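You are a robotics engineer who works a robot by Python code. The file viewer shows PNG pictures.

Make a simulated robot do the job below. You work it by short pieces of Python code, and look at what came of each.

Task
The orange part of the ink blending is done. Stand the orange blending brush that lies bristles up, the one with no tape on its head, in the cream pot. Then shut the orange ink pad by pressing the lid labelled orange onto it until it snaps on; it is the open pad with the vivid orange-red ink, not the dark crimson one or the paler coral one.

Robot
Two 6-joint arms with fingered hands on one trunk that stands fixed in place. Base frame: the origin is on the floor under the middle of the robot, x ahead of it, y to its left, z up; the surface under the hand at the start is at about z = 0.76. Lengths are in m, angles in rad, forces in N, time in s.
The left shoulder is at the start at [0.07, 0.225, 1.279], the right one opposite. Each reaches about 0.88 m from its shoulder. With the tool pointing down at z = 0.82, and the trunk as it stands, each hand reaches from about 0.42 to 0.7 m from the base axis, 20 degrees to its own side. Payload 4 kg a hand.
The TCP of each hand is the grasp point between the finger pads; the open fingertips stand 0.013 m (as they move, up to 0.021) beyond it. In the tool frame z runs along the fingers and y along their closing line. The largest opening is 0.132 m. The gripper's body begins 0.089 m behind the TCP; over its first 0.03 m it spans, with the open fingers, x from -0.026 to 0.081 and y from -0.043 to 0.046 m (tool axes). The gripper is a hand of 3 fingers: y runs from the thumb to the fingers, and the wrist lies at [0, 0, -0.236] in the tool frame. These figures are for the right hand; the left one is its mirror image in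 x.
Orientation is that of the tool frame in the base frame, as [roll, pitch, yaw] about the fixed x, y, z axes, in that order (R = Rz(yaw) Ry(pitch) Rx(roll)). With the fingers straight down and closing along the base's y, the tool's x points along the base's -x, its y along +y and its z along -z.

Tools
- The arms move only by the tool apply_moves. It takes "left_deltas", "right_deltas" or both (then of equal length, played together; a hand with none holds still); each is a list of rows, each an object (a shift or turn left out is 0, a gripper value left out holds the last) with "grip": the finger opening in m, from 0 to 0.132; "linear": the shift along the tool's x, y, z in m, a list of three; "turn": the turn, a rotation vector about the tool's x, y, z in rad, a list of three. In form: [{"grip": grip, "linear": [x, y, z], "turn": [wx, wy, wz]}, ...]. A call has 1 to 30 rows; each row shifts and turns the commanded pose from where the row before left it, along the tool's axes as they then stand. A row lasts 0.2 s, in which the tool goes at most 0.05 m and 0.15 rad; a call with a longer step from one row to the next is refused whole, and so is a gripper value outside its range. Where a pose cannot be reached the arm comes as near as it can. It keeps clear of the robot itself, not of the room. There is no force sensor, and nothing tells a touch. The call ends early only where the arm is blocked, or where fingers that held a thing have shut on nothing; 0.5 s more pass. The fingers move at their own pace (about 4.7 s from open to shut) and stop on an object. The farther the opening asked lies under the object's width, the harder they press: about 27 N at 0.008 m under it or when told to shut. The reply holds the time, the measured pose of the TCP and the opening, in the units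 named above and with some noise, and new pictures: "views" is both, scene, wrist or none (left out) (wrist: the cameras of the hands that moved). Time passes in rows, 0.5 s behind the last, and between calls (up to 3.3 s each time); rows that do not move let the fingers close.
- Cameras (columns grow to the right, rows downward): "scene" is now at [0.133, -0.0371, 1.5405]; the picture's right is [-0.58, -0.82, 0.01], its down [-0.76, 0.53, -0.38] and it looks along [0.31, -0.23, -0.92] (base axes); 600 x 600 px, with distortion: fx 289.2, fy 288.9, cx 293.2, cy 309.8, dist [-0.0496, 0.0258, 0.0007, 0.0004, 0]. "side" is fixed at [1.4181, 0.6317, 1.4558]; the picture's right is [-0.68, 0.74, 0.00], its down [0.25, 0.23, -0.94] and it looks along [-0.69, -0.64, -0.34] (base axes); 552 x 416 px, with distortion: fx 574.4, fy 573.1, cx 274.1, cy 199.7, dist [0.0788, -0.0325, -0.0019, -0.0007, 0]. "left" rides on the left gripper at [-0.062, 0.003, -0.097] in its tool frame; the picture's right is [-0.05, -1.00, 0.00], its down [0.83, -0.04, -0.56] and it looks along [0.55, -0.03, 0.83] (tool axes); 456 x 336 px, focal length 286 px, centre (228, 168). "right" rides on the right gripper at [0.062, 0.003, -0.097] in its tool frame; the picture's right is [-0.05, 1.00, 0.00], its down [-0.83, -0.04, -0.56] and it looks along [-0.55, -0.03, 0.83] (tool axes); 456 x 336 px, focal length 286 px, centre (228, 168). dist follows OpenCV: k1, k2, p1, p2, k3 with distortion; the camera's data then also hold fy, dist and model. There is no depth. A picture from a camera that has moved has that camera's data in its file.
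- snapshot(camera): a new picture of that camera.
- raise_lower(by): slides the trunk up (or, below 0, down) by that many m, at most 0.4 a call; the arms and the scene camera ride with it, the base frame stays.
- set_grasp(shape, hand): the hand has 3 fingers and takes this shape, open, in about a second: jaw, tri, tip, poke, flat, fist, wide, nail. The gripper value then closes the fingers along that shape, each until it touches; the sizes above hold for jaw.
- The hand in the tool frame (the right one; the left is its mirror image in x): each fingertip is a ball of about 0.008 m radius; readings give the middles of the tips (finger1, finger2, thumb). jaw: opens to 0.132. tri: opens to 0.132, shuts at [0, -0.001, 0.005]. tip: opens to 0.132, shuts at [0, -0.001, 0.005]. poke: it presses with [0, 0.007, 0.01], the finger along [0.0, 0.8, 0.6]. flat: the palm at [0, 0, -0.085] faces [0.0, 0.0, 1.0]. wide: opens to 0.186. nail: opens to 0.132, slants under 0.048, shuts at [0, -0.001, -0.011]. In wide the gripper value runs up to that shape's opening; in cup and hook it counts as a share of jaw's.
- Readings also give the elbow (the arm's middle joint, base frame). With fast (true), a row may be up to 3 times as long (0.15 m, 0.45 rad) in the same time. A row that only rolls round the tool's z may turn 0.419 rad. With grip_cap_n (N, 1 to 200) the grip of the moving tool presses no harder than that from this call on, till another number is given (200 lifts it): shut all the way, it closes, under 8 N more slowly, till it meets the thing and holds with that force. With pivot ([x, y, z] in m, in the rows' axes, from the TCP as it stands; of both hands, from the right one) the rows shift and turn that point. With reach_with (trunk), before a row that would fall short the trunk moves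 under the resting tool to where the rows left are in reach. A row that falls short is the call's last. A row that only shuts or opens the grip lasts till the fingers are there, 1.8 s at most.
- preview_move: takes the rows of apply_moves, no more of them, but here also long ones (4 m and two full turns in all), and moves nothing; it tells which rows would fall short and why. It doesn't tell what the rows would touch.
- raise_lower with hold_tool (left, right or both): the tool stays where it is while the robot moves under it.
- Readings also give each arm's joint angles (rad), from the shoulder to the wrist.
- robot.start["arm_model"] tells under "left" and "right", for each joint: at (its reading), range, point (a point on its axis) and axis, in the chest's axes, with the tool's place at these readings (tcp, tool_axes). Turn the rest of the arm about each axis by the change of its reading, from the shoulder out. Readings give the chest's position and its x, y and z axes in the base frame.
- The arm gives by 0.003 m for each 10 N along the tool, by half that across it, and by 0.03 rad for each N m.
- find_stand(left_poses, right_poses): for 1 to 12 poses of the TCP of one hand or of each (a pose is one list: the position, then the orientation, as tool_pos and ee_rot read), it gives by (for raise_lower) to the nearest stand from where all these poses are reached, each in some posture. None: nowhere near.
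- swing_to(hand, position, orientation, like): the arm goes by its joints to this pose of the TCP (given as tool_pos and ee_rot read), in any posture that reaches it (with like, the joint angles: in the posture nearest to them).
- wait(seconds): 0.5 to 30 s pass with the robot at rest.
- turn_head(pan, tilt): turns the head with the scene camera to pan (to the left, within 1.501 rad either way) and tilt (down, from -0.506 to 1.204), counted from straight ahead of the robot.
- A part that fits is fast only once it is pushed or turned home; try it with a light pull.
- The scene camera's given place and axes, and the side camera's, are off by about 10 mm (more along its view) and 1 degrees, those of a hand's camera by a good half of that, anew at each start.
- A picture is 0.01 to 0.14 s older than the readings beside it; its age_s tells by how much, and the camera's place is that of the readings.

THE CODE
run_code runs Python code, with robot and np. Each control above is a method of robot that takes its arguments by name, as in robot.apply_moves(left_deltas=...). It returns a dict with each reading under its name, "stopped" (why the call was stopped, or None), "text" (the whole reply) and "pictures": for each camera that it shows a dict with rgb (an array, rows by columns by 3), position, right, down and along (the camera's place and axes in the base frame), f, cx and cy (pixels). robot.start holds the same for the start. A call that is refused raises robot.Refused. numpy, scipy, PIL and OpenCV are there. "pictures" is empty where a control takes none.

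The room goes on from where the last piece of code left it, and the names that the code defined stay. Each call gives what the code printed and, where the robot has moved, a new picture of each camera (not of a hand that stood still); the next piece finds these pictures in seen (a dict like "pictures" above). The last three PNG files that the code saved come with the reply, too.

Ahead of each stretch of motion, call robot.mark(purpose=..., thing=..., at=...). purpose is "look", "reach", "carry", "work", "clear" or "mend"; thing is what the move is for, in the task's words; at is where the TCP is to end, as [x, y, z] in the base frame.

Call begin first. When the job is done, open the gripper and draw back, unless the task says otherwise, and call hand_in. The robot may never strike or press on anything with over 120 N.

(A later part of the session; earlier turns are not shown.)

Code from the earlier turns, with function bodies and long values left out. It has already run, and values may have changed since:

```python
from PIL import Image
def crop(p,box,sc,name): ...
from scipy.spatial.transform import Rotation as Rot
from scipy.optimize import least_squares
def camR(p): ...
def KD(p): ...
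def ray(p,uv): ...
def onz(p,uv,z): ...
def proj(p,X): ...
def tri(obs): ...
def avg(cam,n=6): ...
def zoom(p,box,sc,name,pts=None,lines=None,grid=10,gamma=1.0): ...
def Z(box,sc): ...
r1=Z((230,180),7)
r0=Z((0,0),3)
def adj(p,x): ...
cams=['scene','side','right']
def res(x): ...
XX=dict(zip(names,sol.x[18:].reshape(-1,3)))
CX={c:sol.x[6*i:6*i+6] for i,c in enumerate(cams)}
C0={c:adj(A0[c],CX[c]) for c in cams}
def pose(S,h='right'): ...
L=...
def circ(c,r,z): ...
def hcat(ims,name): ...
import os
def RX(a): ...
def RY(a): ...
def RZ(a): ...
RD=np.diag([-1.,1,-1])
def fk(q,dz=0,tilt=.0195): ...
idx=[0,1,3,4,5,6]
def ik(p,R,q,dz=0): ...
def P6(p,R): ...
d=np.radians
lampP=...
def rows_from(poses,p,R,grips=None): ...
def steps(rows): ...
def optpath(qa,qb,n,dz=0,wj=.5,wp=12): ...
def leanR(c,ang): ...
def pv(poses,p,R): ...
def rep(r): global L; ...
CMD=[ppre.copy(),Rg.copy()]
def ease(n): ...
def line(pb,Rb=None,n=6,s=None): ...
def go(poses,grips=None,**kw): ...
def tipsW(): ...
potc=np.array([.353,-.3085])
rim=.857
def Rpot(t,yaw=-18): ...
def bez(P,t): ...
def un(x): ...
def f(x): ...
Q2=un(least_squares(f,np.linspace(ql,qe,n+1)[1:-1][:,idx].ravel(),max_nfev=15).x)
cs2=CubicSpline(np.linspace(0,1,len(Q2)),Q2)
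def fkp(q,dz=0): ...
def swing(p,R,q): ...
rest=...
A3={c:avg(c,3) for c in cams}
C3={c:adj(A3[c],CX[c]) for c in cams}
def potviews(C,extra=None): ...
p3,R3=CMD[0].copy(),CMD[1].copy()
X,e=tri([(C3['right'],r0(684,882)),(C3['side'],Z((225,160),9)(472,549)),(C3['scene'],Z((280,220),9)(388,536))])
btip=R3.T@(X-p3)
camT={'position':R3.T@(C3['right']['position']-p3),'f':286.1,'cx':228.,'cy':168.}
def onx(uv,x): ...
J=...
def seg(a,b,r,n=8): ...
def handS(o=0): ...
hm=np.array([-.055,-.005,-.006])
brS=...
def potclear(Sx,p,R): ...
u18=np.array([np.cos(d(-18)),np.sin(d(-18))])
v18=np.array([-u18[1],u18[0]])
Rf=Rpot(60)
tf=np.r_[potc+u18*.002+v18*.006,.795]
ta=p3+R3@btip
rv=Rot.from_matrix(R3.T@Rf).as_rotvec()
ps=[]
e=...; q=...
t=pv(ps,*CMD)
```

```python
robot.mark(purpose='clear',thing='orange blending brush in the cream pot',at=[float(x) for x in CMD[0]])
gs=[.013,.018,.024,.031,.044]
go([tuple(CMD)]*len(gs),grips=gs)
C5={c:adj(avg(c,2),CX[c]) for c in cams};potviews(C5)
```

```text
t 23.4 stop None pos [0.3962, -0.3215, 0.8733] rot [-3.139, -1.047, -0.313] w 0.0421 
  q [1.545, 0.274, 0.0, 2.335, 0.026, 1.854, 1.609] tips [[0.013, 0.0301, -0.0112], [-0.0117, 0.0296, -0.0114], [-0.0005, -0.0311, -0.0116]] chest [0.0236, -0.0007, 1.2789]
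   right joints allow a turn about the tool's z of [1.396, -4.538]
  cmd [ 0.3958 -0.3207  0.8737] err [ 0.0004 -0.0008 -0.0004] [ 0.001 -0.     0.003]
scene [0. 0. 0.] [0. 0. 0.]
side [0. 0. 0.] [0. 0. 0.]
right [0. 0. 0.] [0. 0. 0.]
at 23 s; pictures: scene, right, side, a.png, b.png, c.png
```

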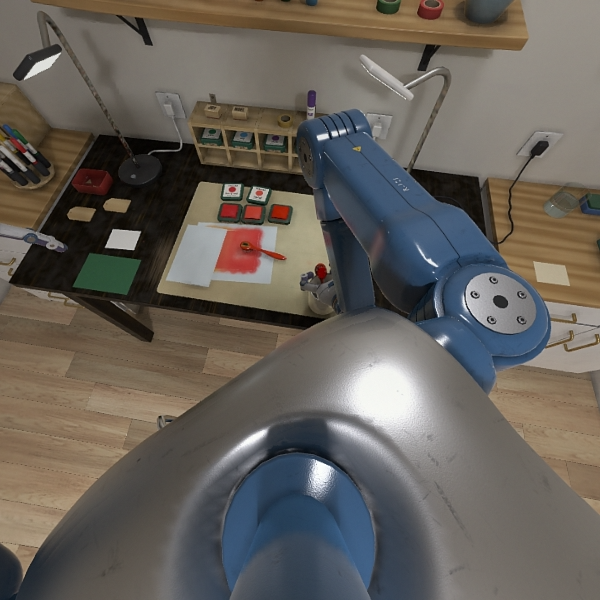

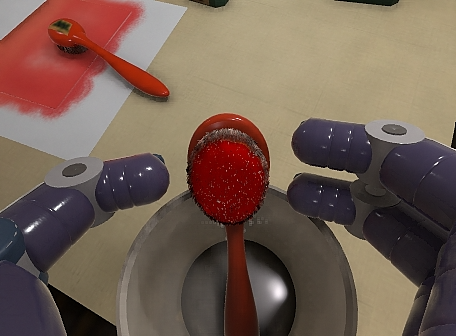

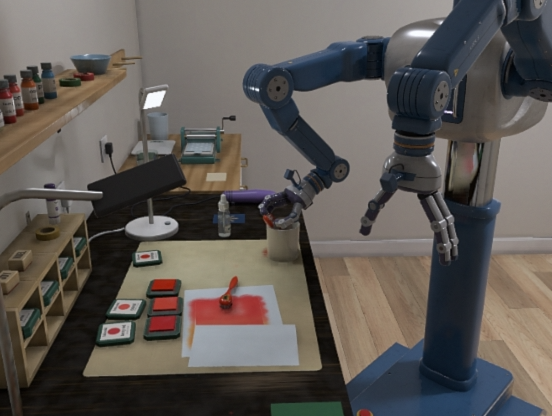

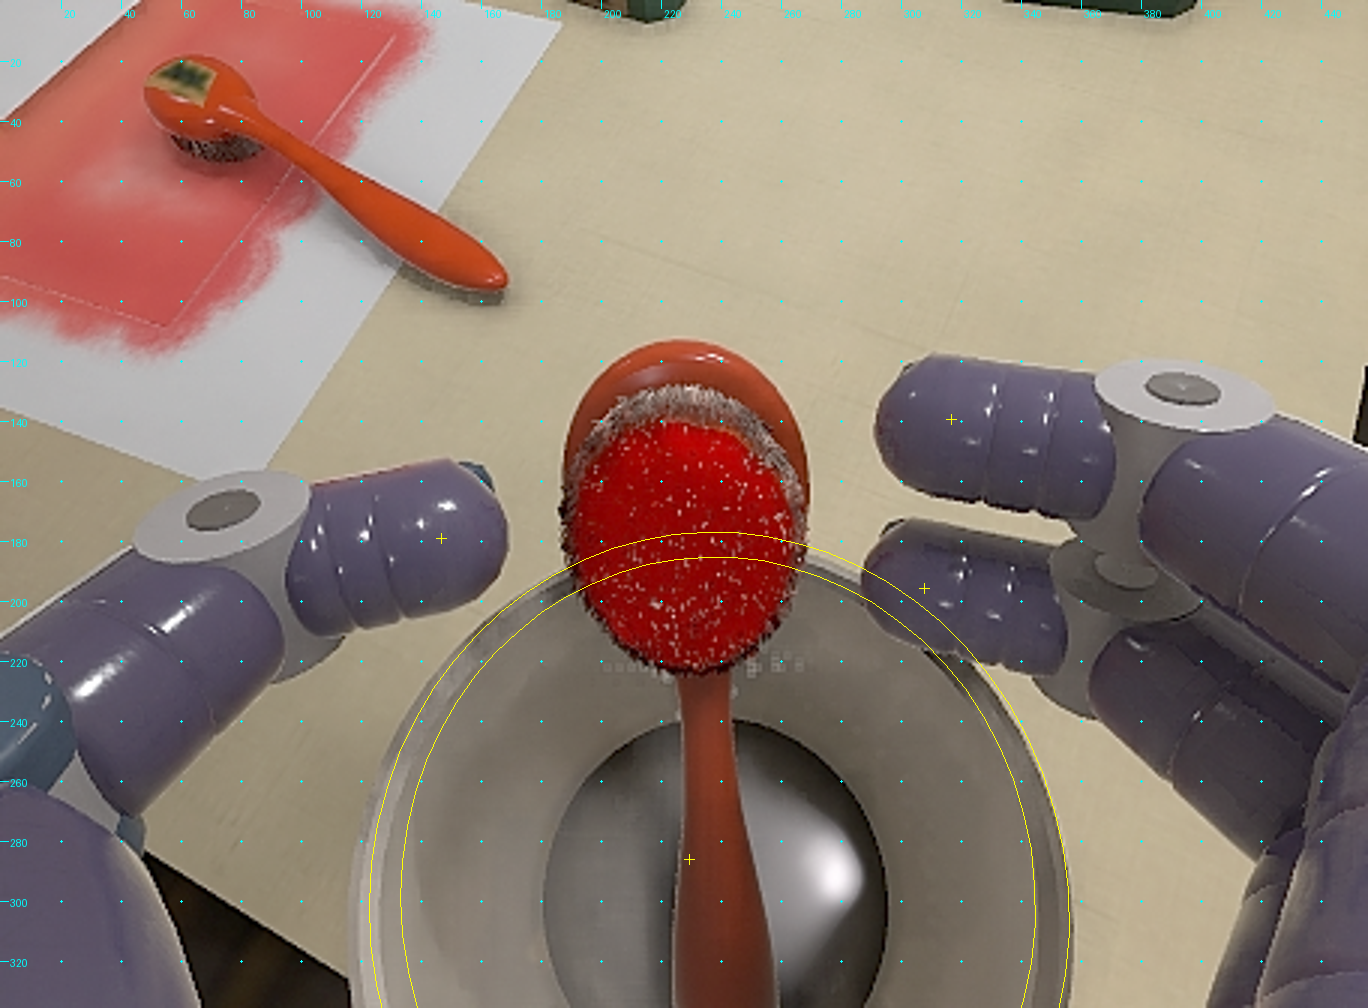

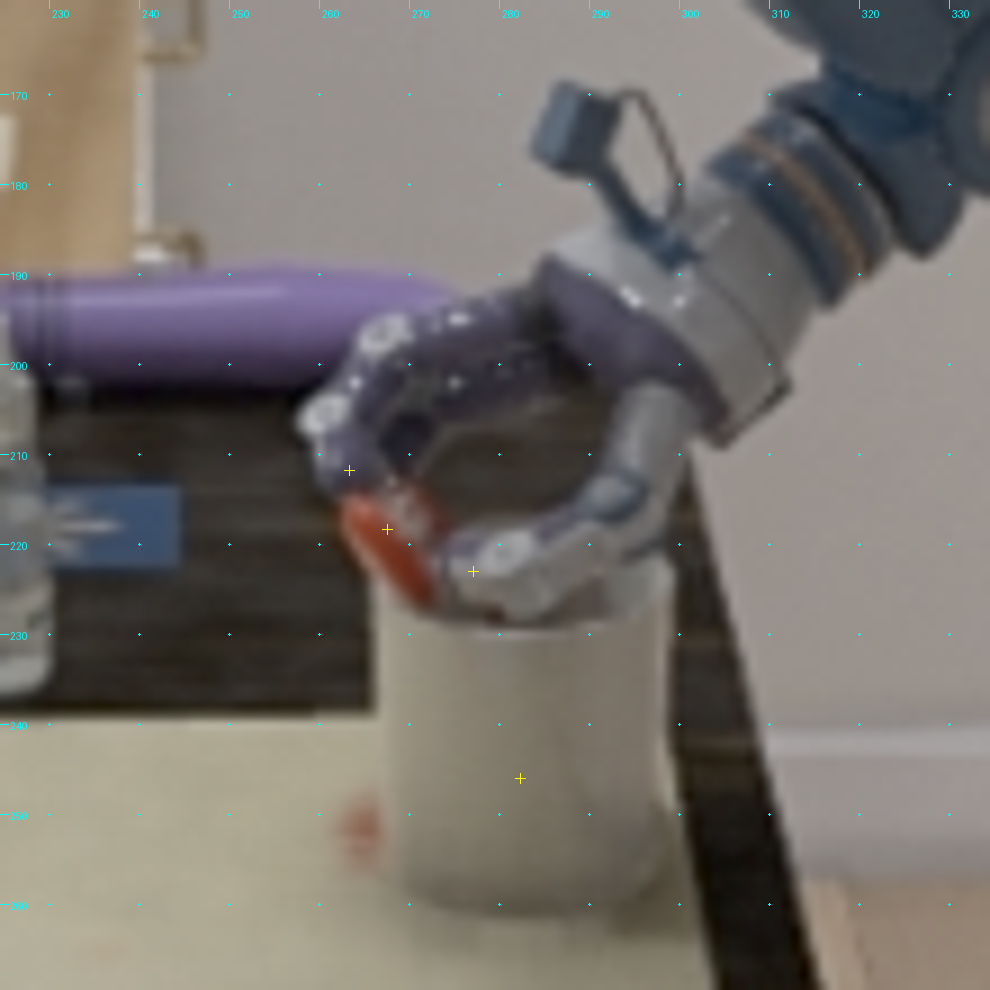

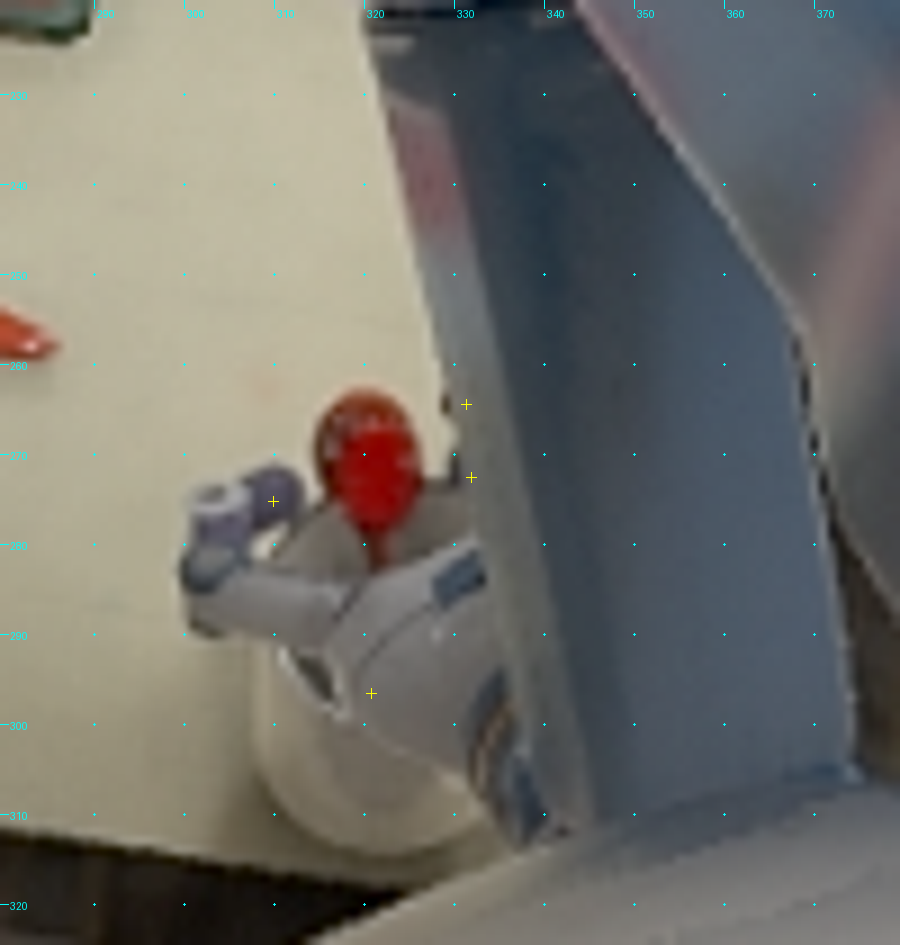

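```python
def octa(c,yaw,h,ch,z):
    P=np.array([[h,h-ch],[h-ch,h],[-h+ch,h],[-h,h-ch],[-h,-h+ch],[-h+ch,-h],[h-ch,-h],[h,-h+ch],[h,h-ch]])
    return np.c_[P@RZ(yaw)[:2,:2].T+np.array(c)[:2],np.full(9,z)]
def sqfit(P):
    c=P.mean(0);v=(P-c)[:,0]+1j*(P-c)[:,1];return c,np.angle(-(v**4).sum())/4,np.abs(v).mean()/np.sqrt(2)
cl_,yl,hl=sqfit(np.array([XX[k] for k in ['lFR','lFL','lBL','lBR']]));cp_,yp,hp=sqfit(np.array([XX[k] for k in ['pFR','pFL','pBL','pBR']]))
if yp>0: yp-=np.pi/2
print(cl_,np.degrees(yl),hl,cp_,np.degrees(yp),hp)
cam=C0['right']
zoom(cam,(130,180,210,250),12,'t.png',lines=[proj(cam,octa(cl_,yl,.038,.006,z)) for z in [.7749,.764]],gamma=.6);i1=Image.open('t.png').copy()
zoom(cam,(245,218,320,282),12,'t.png',lines=[proj(cam,octa(cp_,yp,.038,.006,z)) for z in [.7755,.764]],gamma=.6);i2=Image.open('t.png').copy();os.remove('t.png')
hcat([i1,i2],'a.png')
inpad=lambda X:(X-cp_)@RZ(yp)
print('coral lid',inpad(onz(cam,[r1(205,830),r1(395,717),r1(455,715)],.775)));print('coral pad',inpad(onz(cam,[r1(472,675),r1(668,525)],.7755)))
zoom(C5['scene'],(345,40,465,120),8,'b.png',pts=proj(C5['scene'],lampP[:6]));zoom(C5['side'],(125,70,185,125),10,'c.png',pts=proj(C5['side'],lampP[:6]))
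qa=np.array(L['right_joint angles']);qa,_=ik(*CMD,qa)
Rl=RZ(yl-np.pi/2)@RD
pm=np.array([.55,-.455,.86]);Rm=RZ(d(-140))@RD
qm,e=ik(pm,Rm,np.array([1.9,.6,0,1.3,-.1,-.6,.5]));print(qm,e)
n=10;TP=np.array([bez([CMD[0],CMD[0]+[.015,-.005,.075],[.49,-.38,.94],pm],t) for t in np.linspace(0,1,n+1)])
def un(x):
    Q=np.zeros((n+1,7));Q[0]=qa;Q[-1]=qm;Q[1:-1][:,idx]=x.reshape(-1,6);return Q
def f(x):
    Q=un(x);F=[fk(q) for q in Q]
    return np.r_[.5*np.diff(Q,axis=0).ravel(),100*(np.array([a[0] for a in F])-TP).ravel(),Rot.from_matrix([F[i][1].T@F[i+1][1] for i in range(n)]).as_rotvec().ravel(),3*(F[1][1][:,1]-F[0][1][:,1]),1*(F[2][1][:,1]-F[0][1][:,1])]
Q3=un(least_squares(f,np.linspace(qa,qm,n+1)[1:-1][:,idx].ravel(),max_nfev=15).x)
for q in Q3:
    p,R,pts=fk(q);print(q.round(2),p,R[:,2].round(2),R[:,1].round(2),round(potclear(handS(.02),p,R),3),min(np.linalg.norm(lampP-(pts[3]*(1-t)+pts[5]*t),axis=1).min() for t in np.linspace(0,1,9)).round(3))
q=qm
for dz,p,R in [(-.1,pm,Rm),(-.23,pm,Rm),(-.23,(pm+np.r_[cl_[:2],.83])/2,Rl),(-.23,np.r_[cl_[:2],.83],Rl),(-.23,np.r_[cl_[:2],.777],Rl),(-.23,np.r_[cp_[:2],.787],RZ(yp-np.pi/2)@RD)]:
    q,e=ik(p,R,q,dz);pts=fk(q,dz)[2];print(q.round(2),round(e,4),min(np.linalg.norm(lampP-(pts[3]*(1-t)+pts[5]*t),axis=1).min() for t in np.linspace(0,1,9)).round(3))
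print('table edge',onz(C0['scene'],[(150,305),(12,284)],.76))
```

```text
[ 0.6174 -0.5585  0.7749] -33.13143909407786 0.02906950762581269 [ 0.6885 -0.3929  0.7818] -45.20572588979327 0.02552912545192908
coral lid [[ 0.0985  0.0473 -0.0068]
 [ 0.0395  0.0513 -0.0068]
 [ 0.0294  0.061  -0.0068]]
coral pad [[ 0.0175  0.0532 -0.0063]
 [-0.0432  0.0488 -0.0063]]
[ 1.9531  0.5685  0.      1.3274 -0.355  -0.5821  0.6345] 4.707590847449743e-16
[1.54 0.27 0.   2.33 0.04 1.86 1.62] [ 0.3958 -0.3207  0.8737] [ 0.82 -0.27 -0.5 ] [-0.31 -0.95 -0.  ] 0.003 0.253
[ 1.77  0.47  0.    2.45 -0.07  1.61  1.41] [ 0.4021 -0.3237  0.8937] [ 0.75 -0.23 -0.62] [-0.3  -0.95  0.  ] 0.025 0.232
[ 1.98  0.74  0.    2.49 -0.11  1.34  1.08] [ 0.4118 -0.3294  0.9087] [ 0.69 -0.19 -0.7 ] [-0.25 -0.97  0.02] 0.044 0.257
[ 2.16  1.01  0.    2.48 -0.05  1.12  0.69] [ 0.4244 -0.3377  0.9189] [ 0.65 -0.15 -0.74] [-0.17 -0.98  0.05] 0.061 0.298
[2.31 1.23 0.   2.44 0.09 0.98 0.3 ] [ 0.4393 -0.3484  0.9243] [ 0.63 -0.12 -0.77] [-0.09 -0.99  0.09] 0.073 0.314
[ 2.42  1.38  0.    2.37  0.23  0.88 -0.04] [ 0.4566 -0.3609  0.9244] [ 0.62 -0.09 -0.78] [-0.01 -0.99  0.11] 0.078 0.307
[ 2.34  1.49  0.    1.68  0.15 -0.65 -0.21] [ 0.4748 -0.3776  0.92  ] [ 0.52  0.69 -0.51] [ 0.57 -0.72 -0.39] 0.093 0.213
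[ 2.28  1.27  0.    1.65  0.16 -0.59 -0.15] [ 0.4931 -0.3943  0.9124] [ 0.43  0.61 -0.67] [ 0.59 -0.75 -0.31] 0.098 0.168
[ 2.21  1.03  0.    1.59  0.05 -0.52  0.05] [ 0.5123 -0.4128  0.8993] [ 0.3   0.46 -0.84] [ 0.59 -0.78 -0.21] 0.107 0.132
[ 2.1   0.78  0.    1.49 -0.13 -0.52  0.33] [ 0.5315 -0.4332  0.8819] [ 0.15  0.25 -0.96] [ 0.61 -0.78 -0.11] 0.12 0.11
[ 1.95  0.57  0.    1.33 -0.36 -0.58  0.63] [ 0.55  -0.455  0.86 ] [ 0. -0. -1.] [ 0.64 -0.77 -0.  ] 0.132 0.111
[ 2.24  0.63  0.    1.45 -0.56 -0.75  0.77] 0.0 0.118
[ 2.53  0.64  0.    1.46 -0.6  -1.03  0.8 ] 0.0 0.134
[ 2.33  0.63  0.    1.15 -0.46 -1.1   0.31] 0.0 0.12
[ 2.02  0.6   0.    0.67 -0.25 -1.27  0.1 ] 0.0 0.124
[ 1.92  0.6   0.    0.66 -0.2  -1.19  0.08] 0.0 0.162
[ 1.91  0.29  0.    0.7  -0.1  -1.18  0.55] 0.0 0.227
table edge [[0.6443 0.1109 0.76  ]
 [0.9645 0.4312 0.76  ]]
at 23 s; pictures: a.png, b.png, c.png
```

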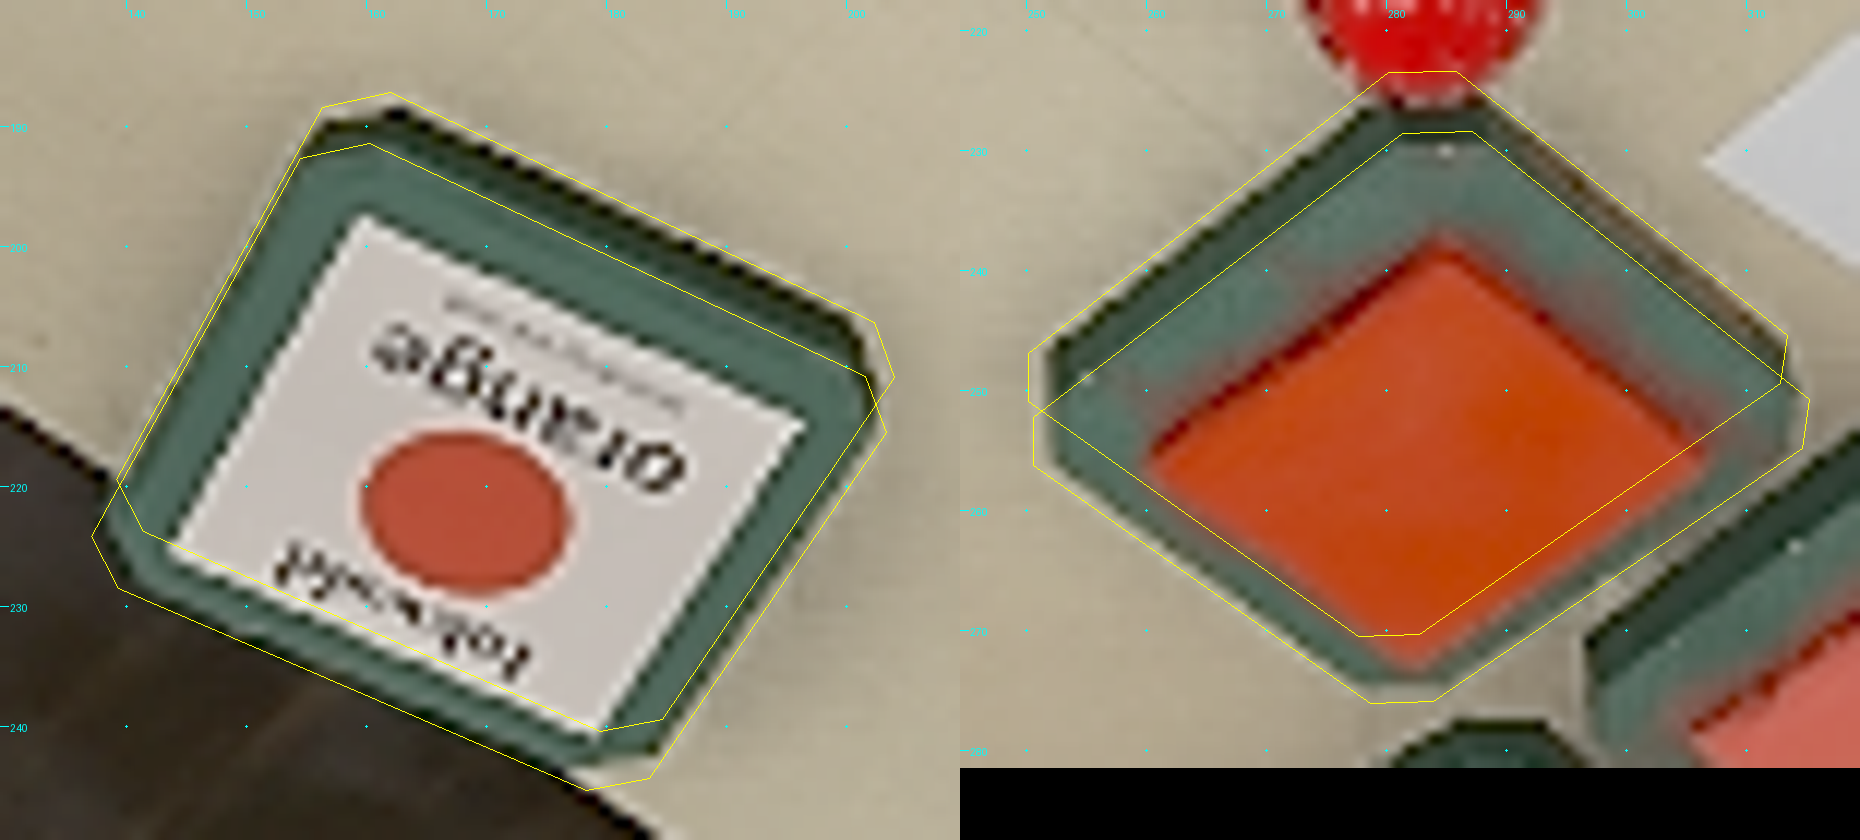

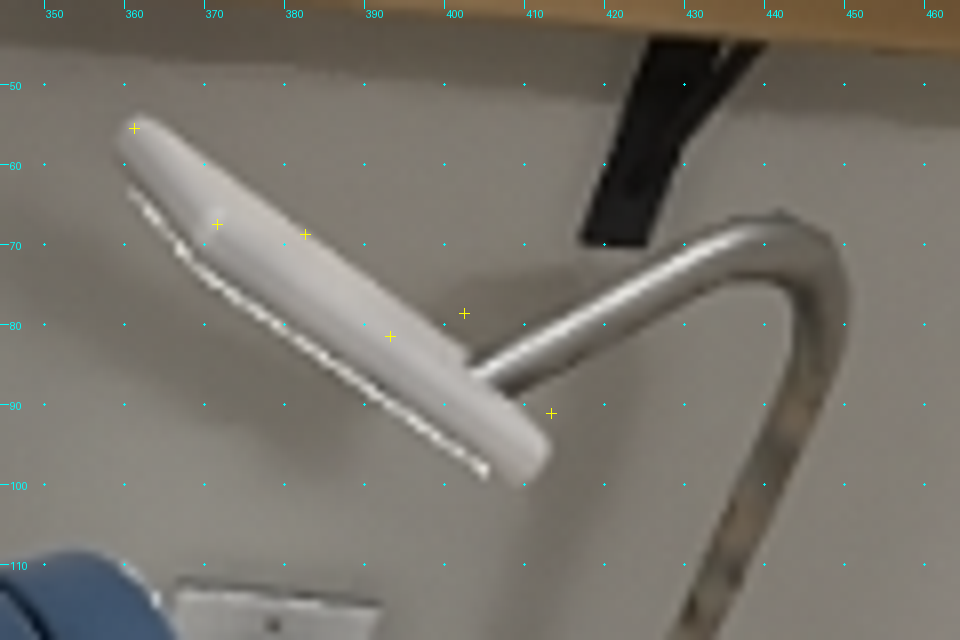

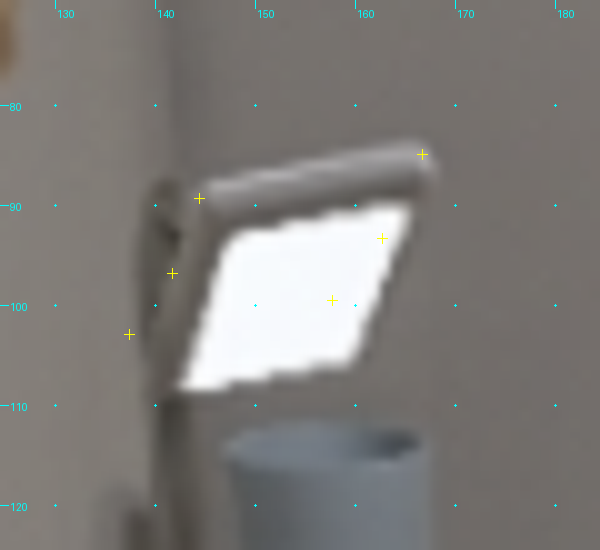

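```python
lampP=np.r_[lampP,[[.495,-.61,1.15],[.545,-.635,1.148],[.52,-.567,1.18],[.57,-.59,1.177],[.542,-.522,1.21],[.593,-.543,1.205]]]
def lampclear(q,dz=0):
    pts=fk(q,dz)[2];return min(np.linalg.norm(lampP-(pts[3]*(1-t)+pts[5]*t),axis=1).min() for t in np.linspace(0,1,9)).round(3)
pb=np.array([.47,-.345,.935]);Rb=Rpot(38,-14)
rv=Rot.from_matrix(CMD[1].T@Rb).as_rotvec()
psO=[(bez([CMD[0],CMD[0]+[.008,-.003,.055],pb],s),CMD[1]@Rot.from_rotvec(rv*s).as_matrix()) for s in [.06,.17,.31,.46,.61,.76,.9,1]]
q=qa
for p,R in psO:
    q,e=ik(p,R,q);print(q.round(2),p,round(potclear(handS(.02),p,R),3),lampclear(q))
qb=q;print(pv(psO,*CMD))
for pm,ym in [([.56,-.44,.85],-140),([.58,-.44,.84],-135)]:
    pm=np.array(pm);Rm=RZ(d(ym))@RD;qm,e=ik(pm,Rm,np.array([1.9,.6,0,1.3,-.1,-.6,.5]));print(qm)
    for s in np.linspace(0,1,9):
        q=qb+(qm-qb)*s;p,R,_=fk(q);print(p,R[:,2].round(2),lampclear(q),min((p+R@[0,y,.02])[2] for y in [-.07,.07]).round(3))
```

```text
[1.58 0.3  0.   2.37 0.01 1.83 1.58] [ 0.3969 -0.3211  0.8801] 0.009 0.246
[ 1.67  0.38  0.    2.41 -0.05  1.75  1.5 ] [ 0.4002 -0.3223  0.891 ] 0.021 0.235
[ 1.78  0.49  0.    2.46 -0.1   1.63  1.38] [ 0.4063 -0.3243  0.9031] 0.034 0.231
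[ 1.91  0.62  0.    2.49 -0.11  1.47  1.23] [ 0.4154 -0.3274  0.914 ] 0.047 0.244
[ 2.05  0.75  0.    2.49 -0.08  1.3   1.08] [ 0.4272 -0.3312  0.9227] 0.06 0.267
[2.17 0.83 0.   2.47 0.   1.14 0.94] [ 0.4416 -0.3358  0.9292] 0.073 0.282
[2.26 0.86 0.   2.42 0.11 0.99 0.84] [ 0.4573 -0.3409  0.9332] 0.085 0.283
[2.3  0.85 0.   2.38 0.19 0.89 0.79] [ 0.47  -0.345  0.935] 0.095 0.276
every row is in reach
[ 1.9087  0.5142  0.      1.2939 -0.2871 -0.5752  0.6231]
[ 0.47  -0.345  0.935] [ 0.6  -0.15 -0.79] 0.276 0.919
[ 0.4957 -0.35    0.9147] [ 0.58 -0.08 -0.81] 0.254 0.898
[ 0.5169 -0.3565  0.8965] [ 0.55 -0.01 -0.84] 0.229 0.879
[ 0.5333 -0.365   0.8803] [ 0.49  0.04 -0.87] 0.205 0.861
[ 0.5451 -0.3757  0.8666] [ 0.42  0.07 -0.9 ] 0.183 0.846
[ 0.5529 -0.3887  0.856 ] [ 0.33  0.09 -0.94] 0.161 0.835
[ 0.5573 -0.4041  0.8492] [ 0.23  0.08 -0.97] 0.142 0.827
[ 0.5594 -0.4215  0.8469] [ 0.12  0.05 -0.99] 0.127 0.826
[ 0.56 -0.44  0.85] [ 0. -0. -1.] 0.118 0.83
[ 1.8283  0.4706  0.      1.1654 -0.1835 -0.6263  0.4755]
[ 0.47  -0.345  0.935] [ 0.6  -0.15 -0.79] 0.276 0.919
[ 0.4967 -0.3553  0.911 ] [ 0.57 -0.09 -0.81] 0.251 0.893
[ 0.5193 -0.3666  0.8899] [ 0.53 -0.04 -0.84] 0.224 0.87
[ 0.5379 -0.3785  0.8719] [ 0.48  0.01 -0.88] 0.198 0.85
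[ 0.5525 -0.391   0.8572] [ 0.41  0.04 -0.91] 0.175 0.834
[ 0.5634 -0.4038  0.8462] [ 0.32  0.06 -0.95] 0.154 0.822
[ 0.5712 -0.4166  0.8395] [ 0.22  0.06 -0.97] 0.138 0.815
[ 0.5765 -0.4289  0.8373] [ 0.11  0.04 -0.99] 0.127 0.815
[ 0.58 -0.44  0.84] [ 0. -0. -1.] 0.122 0.82
at 23 s; pictures: scene, side
```

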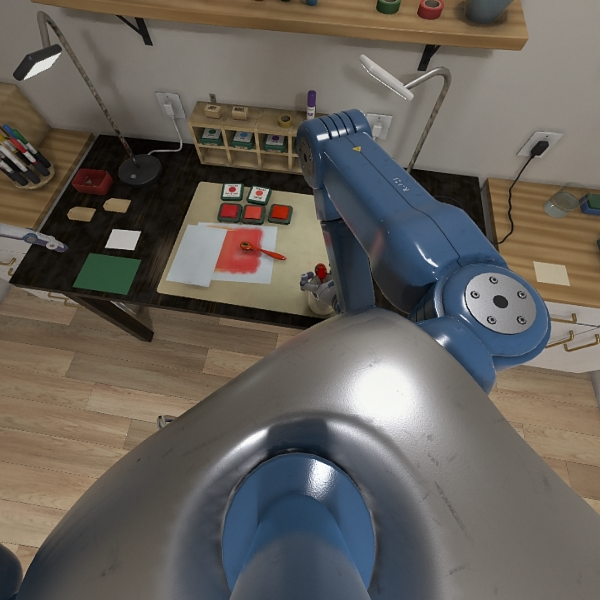

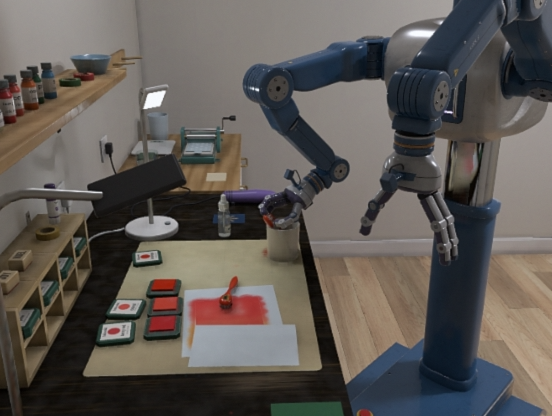

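```python
robot.mark(purpose='clear',thing='orange blending brush in the cream pot',at=[float(x) for x in pb])
go(psO,grips=[None,None]+[.096]*6,grip_cap_n=200)
A6={c:avg(c,3) for c in cams};L6=L
zoom(A6['side'],(215,150,325,270),8,'b.png',gamma=.7)
zoom(A6['right'],(0,0,456,336),3,'a.png',grid=20,gamma=.7)
```

```text
t 25.5 stop None pos [0.4685, -0.3452, 0.9345] rot [3.141, -0.661, -0.246] w 0.0916 
  q [2.297, 0.838, 0.0, 2.379, 0.187, 0.89, 0.801] tips [[0.0116, 0.0561, 0.0043], [-0.012, 0.0562, 0.0047], [0.0001, -0.0579, 0.0048]] chest [0.0235, -0.001, 1.2789]
   right joints allow a turn about the tool's z of [2.094, -3.84]
  cmd [ 0.47  -0.345  0.935] err [-0.0015 -0.0002 -0.0005] [ 0.     0.002 -0.002]
scene [0. 0. 0.] [0. 0. 0.]
side [0. 0. 0.] [0. 0. 0.]
right [0. 0. 0.] [0. 0. 0.]
at 25 s; pictures: scene, right, side, b.png, a.png
```

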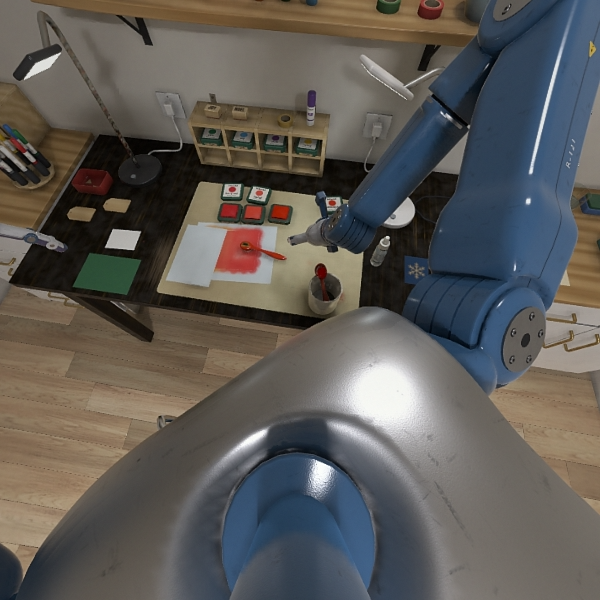

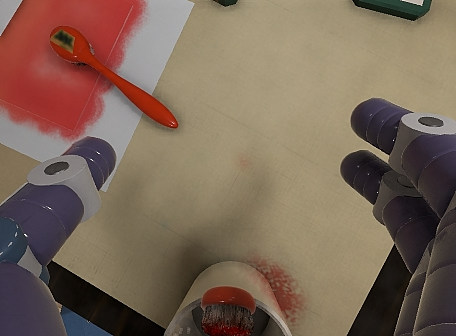

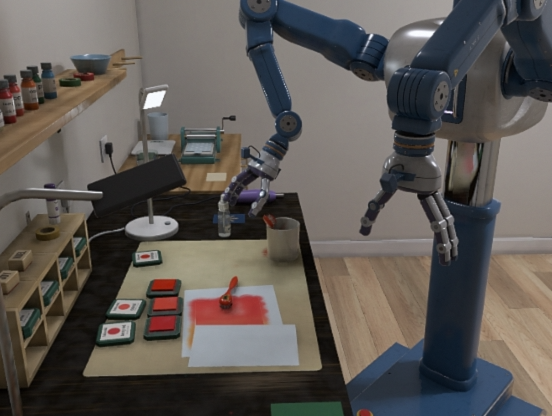

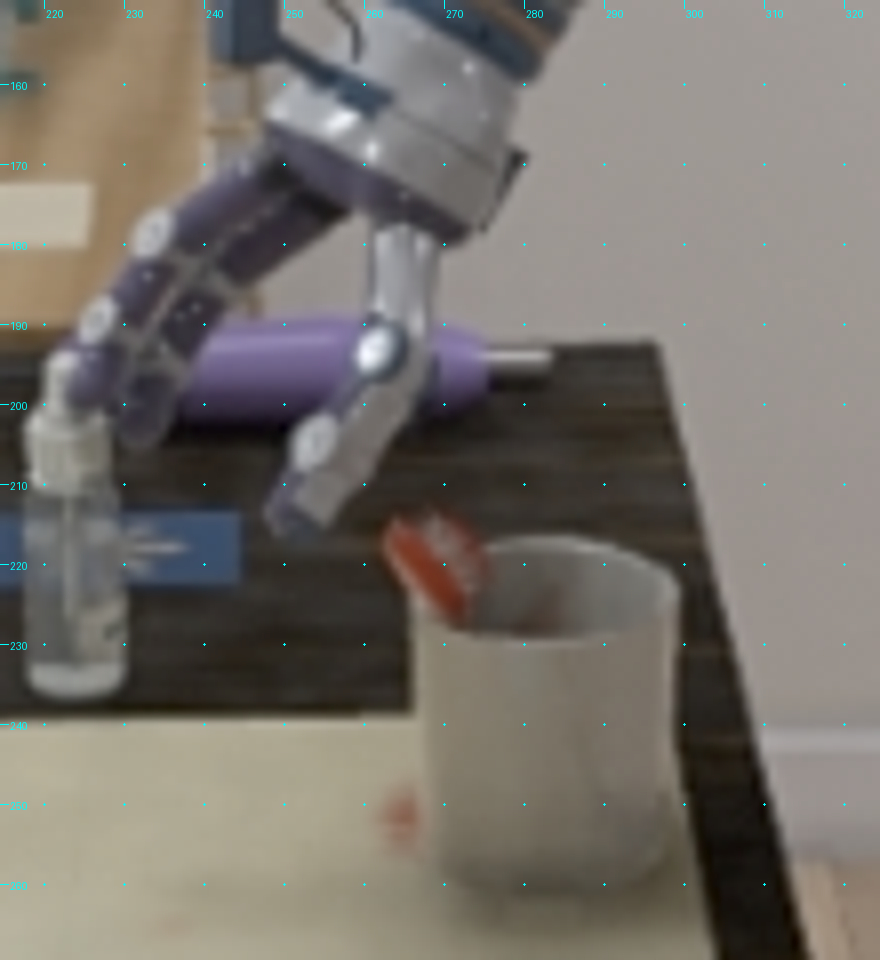

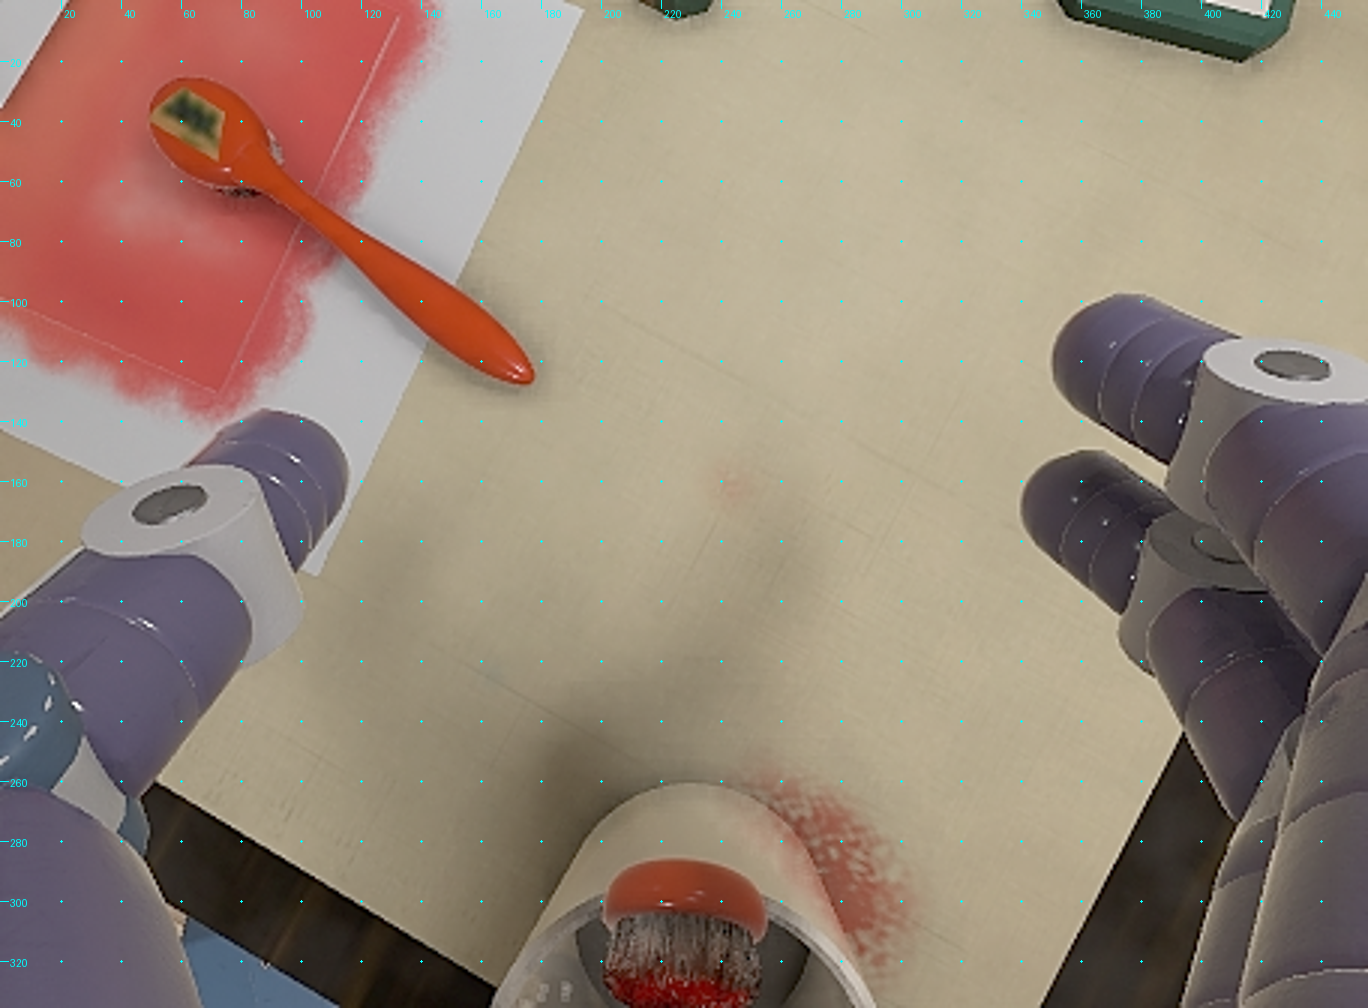

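```python
robot.mark(purpose='reach',thing='lid labelled orange',at=[float(cl_[0]),float(cl_[1]),.775])
rep(robot.set_grasp(shape='jaw',hand='right'))
pm=np.array([.56,-.44,.85]);Rm=RZ(d(-138))@RD;qm,e=ik(pm,Rm,np.array([1.9,.6,0,1.3,-.1,-.6,.5]))
swing(pm,Rm,qm)
rep(robot.raise_lower(by=-.23,hold_tool='right'))
print(L['left_tool_pos'],L['chest axes'])
print(fk(np.array(L['right_joint angles']),-.23)[0])
```

```text
t 26.4 stop None pos [0.4692, -0.3449, 0.9331] rot [3.141, -0.661, -0.246] w 0.1303 
  q [2.293, 0.831, 0.0, 2.379, 0.185, 0.892, 0.81] tips [[0.0109, 0.0741, 0.0052], [-0.0124, 0.0742, 0.0054], [-0.0003, -0.074, 0.0039]] chest [0.0236, -0.0006, 1.2789]
t 28.6 stop None pos [0.5586, -0.4398, 0.8487] rot [-3.136, -0.001, 0.735] w 0.1316 
  q [1.906, 0.515, 0.0, 1.29, -0.276, -0.579, 0.574] tips [[0.0109, 0.0741, 0.0052], [-0.0124, 0.0742, 0.0054], [-0.0003, -0.074, 0.0039]] chest [0.0236, -0.0006, 1.2789]
t 32.6 stop None pos [0.5589, -0.4397, 0.8502] rot [-3.138, 0.0, 0.735] w 0.1316 
  q [2.482, 0.586, 0.0, 1.449, -0.536, -0.997, 0.752] tips [[0.0109, 0.0741, 0.0052], [-0.0124, 0.0742, 0.0054], [-0.0003, -0.074, 0.0039]] chest [0.0205, 0.0006, 1.0482]
[0.6585, 0.2237, 0.8465] [[0.9998, 0.0001, -0.0192], [-0.0001, 1.0, 0.0], [0.0192, 0.0, 0.9998]]
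[ 0.5605 -0.44    0.8503]
at 33 s; pictures: scene, right, left, side
```

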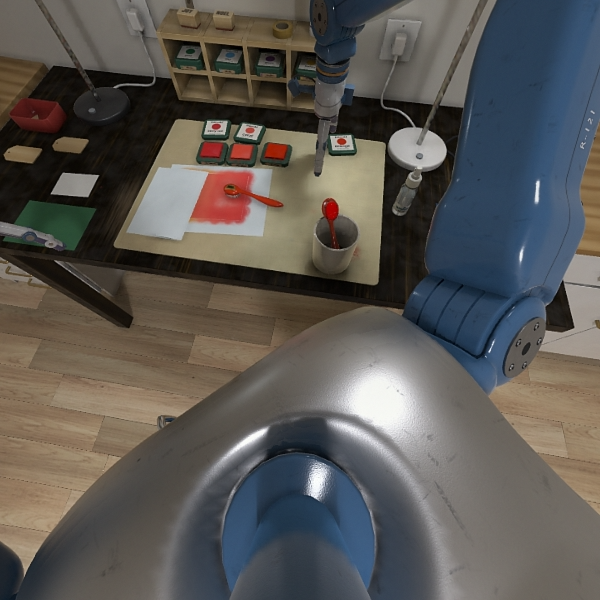

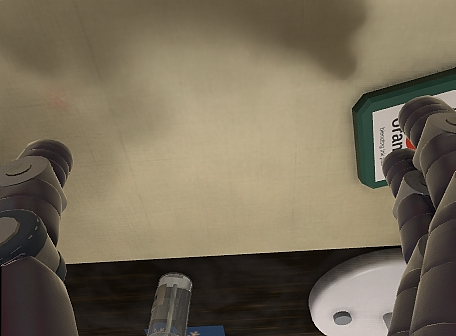

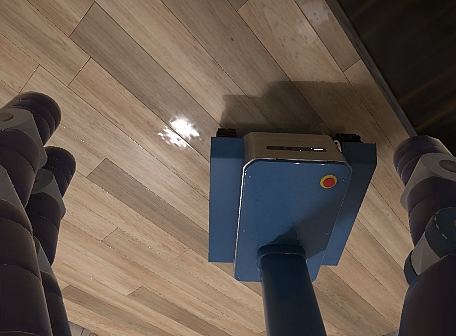

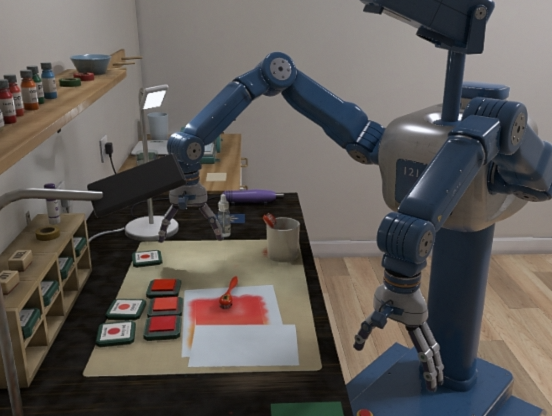

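```python
A7={c:avg(c,4) for c in cams};L7=L;DZ=-.23
ppl=np.r_[cl_[:2],.812]
ps=line(ppl,Rl,n=8)
q=np.array(L['right_joint angles'])
for p,R in ps:
    q,e=ik(p,R,q,DZ);print(q.round(2),lampclear(q,DZ))
t=pv(ps+[(np.r_[cl_[:2],.773],Rl),(ppl,Rl),(np.r_[cp_[:2],.812],RZ(yp-np.pi/2)@RD),(np.r_[cp_[:2],.77],RZ(yp-np.pi/2)@RD)],*CMD);print(t)
if t.startswith('every'):
    go(ps,grips=.09)
    A8={c:avg(c,4) for c in cams};L8=L;C8={c:adj(A8[c],CX[c]) for c in cams};cam=C8['right']
    zoom(cam,(110,10,350,210),5.5,'a.png',lines=[proj(cam,octa(cl_,yl,.0365,.006,.764)),proj(cam,octa(cl_,yl,hl,0,.7749))],grid=20,gamma=.6)
```

```text
scene [0. 0. 0.] [0. 0. 0.]
side [0. 0. 0.] [0. 0. 0.]
right [0. 0. 0.] [0. 0. 0.]
[ 2.47  0.59  0.    1.43 -0.54 -1.    0.74] 0.133
[ 2.43  0.6   0.    1.37 -0.52 -1.01  0.66] 0.128
[ 2.37  0.61  0.    1.28 -0.49 -1.04  0.56] 0.123
[ 2.3   0.61  0.    1.15 -0.44 -1.07  0.44] 0.121
[ 2.21  0.61  0.    1.01 -0.38 -1.11  0.31] 0.117
[ 2.11  0.61  0.    0.86 -0.32 -1.16  0.2 ] 0.118
[ 2.03  0.61  0.    0.74 -0.26 -1.22  0.12] 0.12
[ 1.99  0.6   0.    0.68 -0.24 -1.24  0.09] 0.122
every row is in reach
t 35.0 stop None pos [0.6163, -0.5599, 0.812] rot [-3.129, -0.003, 0.989] w 0.0896 
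  q [1.962, 0.6, 0.0, 0.628, -0.213, -1.274, 0.079] tips [[0.0118, 0.0535, 0.0047], [-0.0115, 0.0531, 0.006], [0.0002, -0.0539, 0.005]] chest [0.0207, 0.0005, 1.0483]
   right joints allow a turn about the tool's z of [2.967, -2.967]
  cmd [ 0.6174 -0.5585  0.812 ] err [-0.0011 -0.0014  0.    ] [ 0.009  0.009 -0.004]
scene [0. 0. 0.] [0. 0. 0.]
side [0. 0. 0.] [0. 0. 0.]
right [0. 0. 0.] [0. 0. 0.]
at 35 s; pictures: scene, right, side, a.png
```

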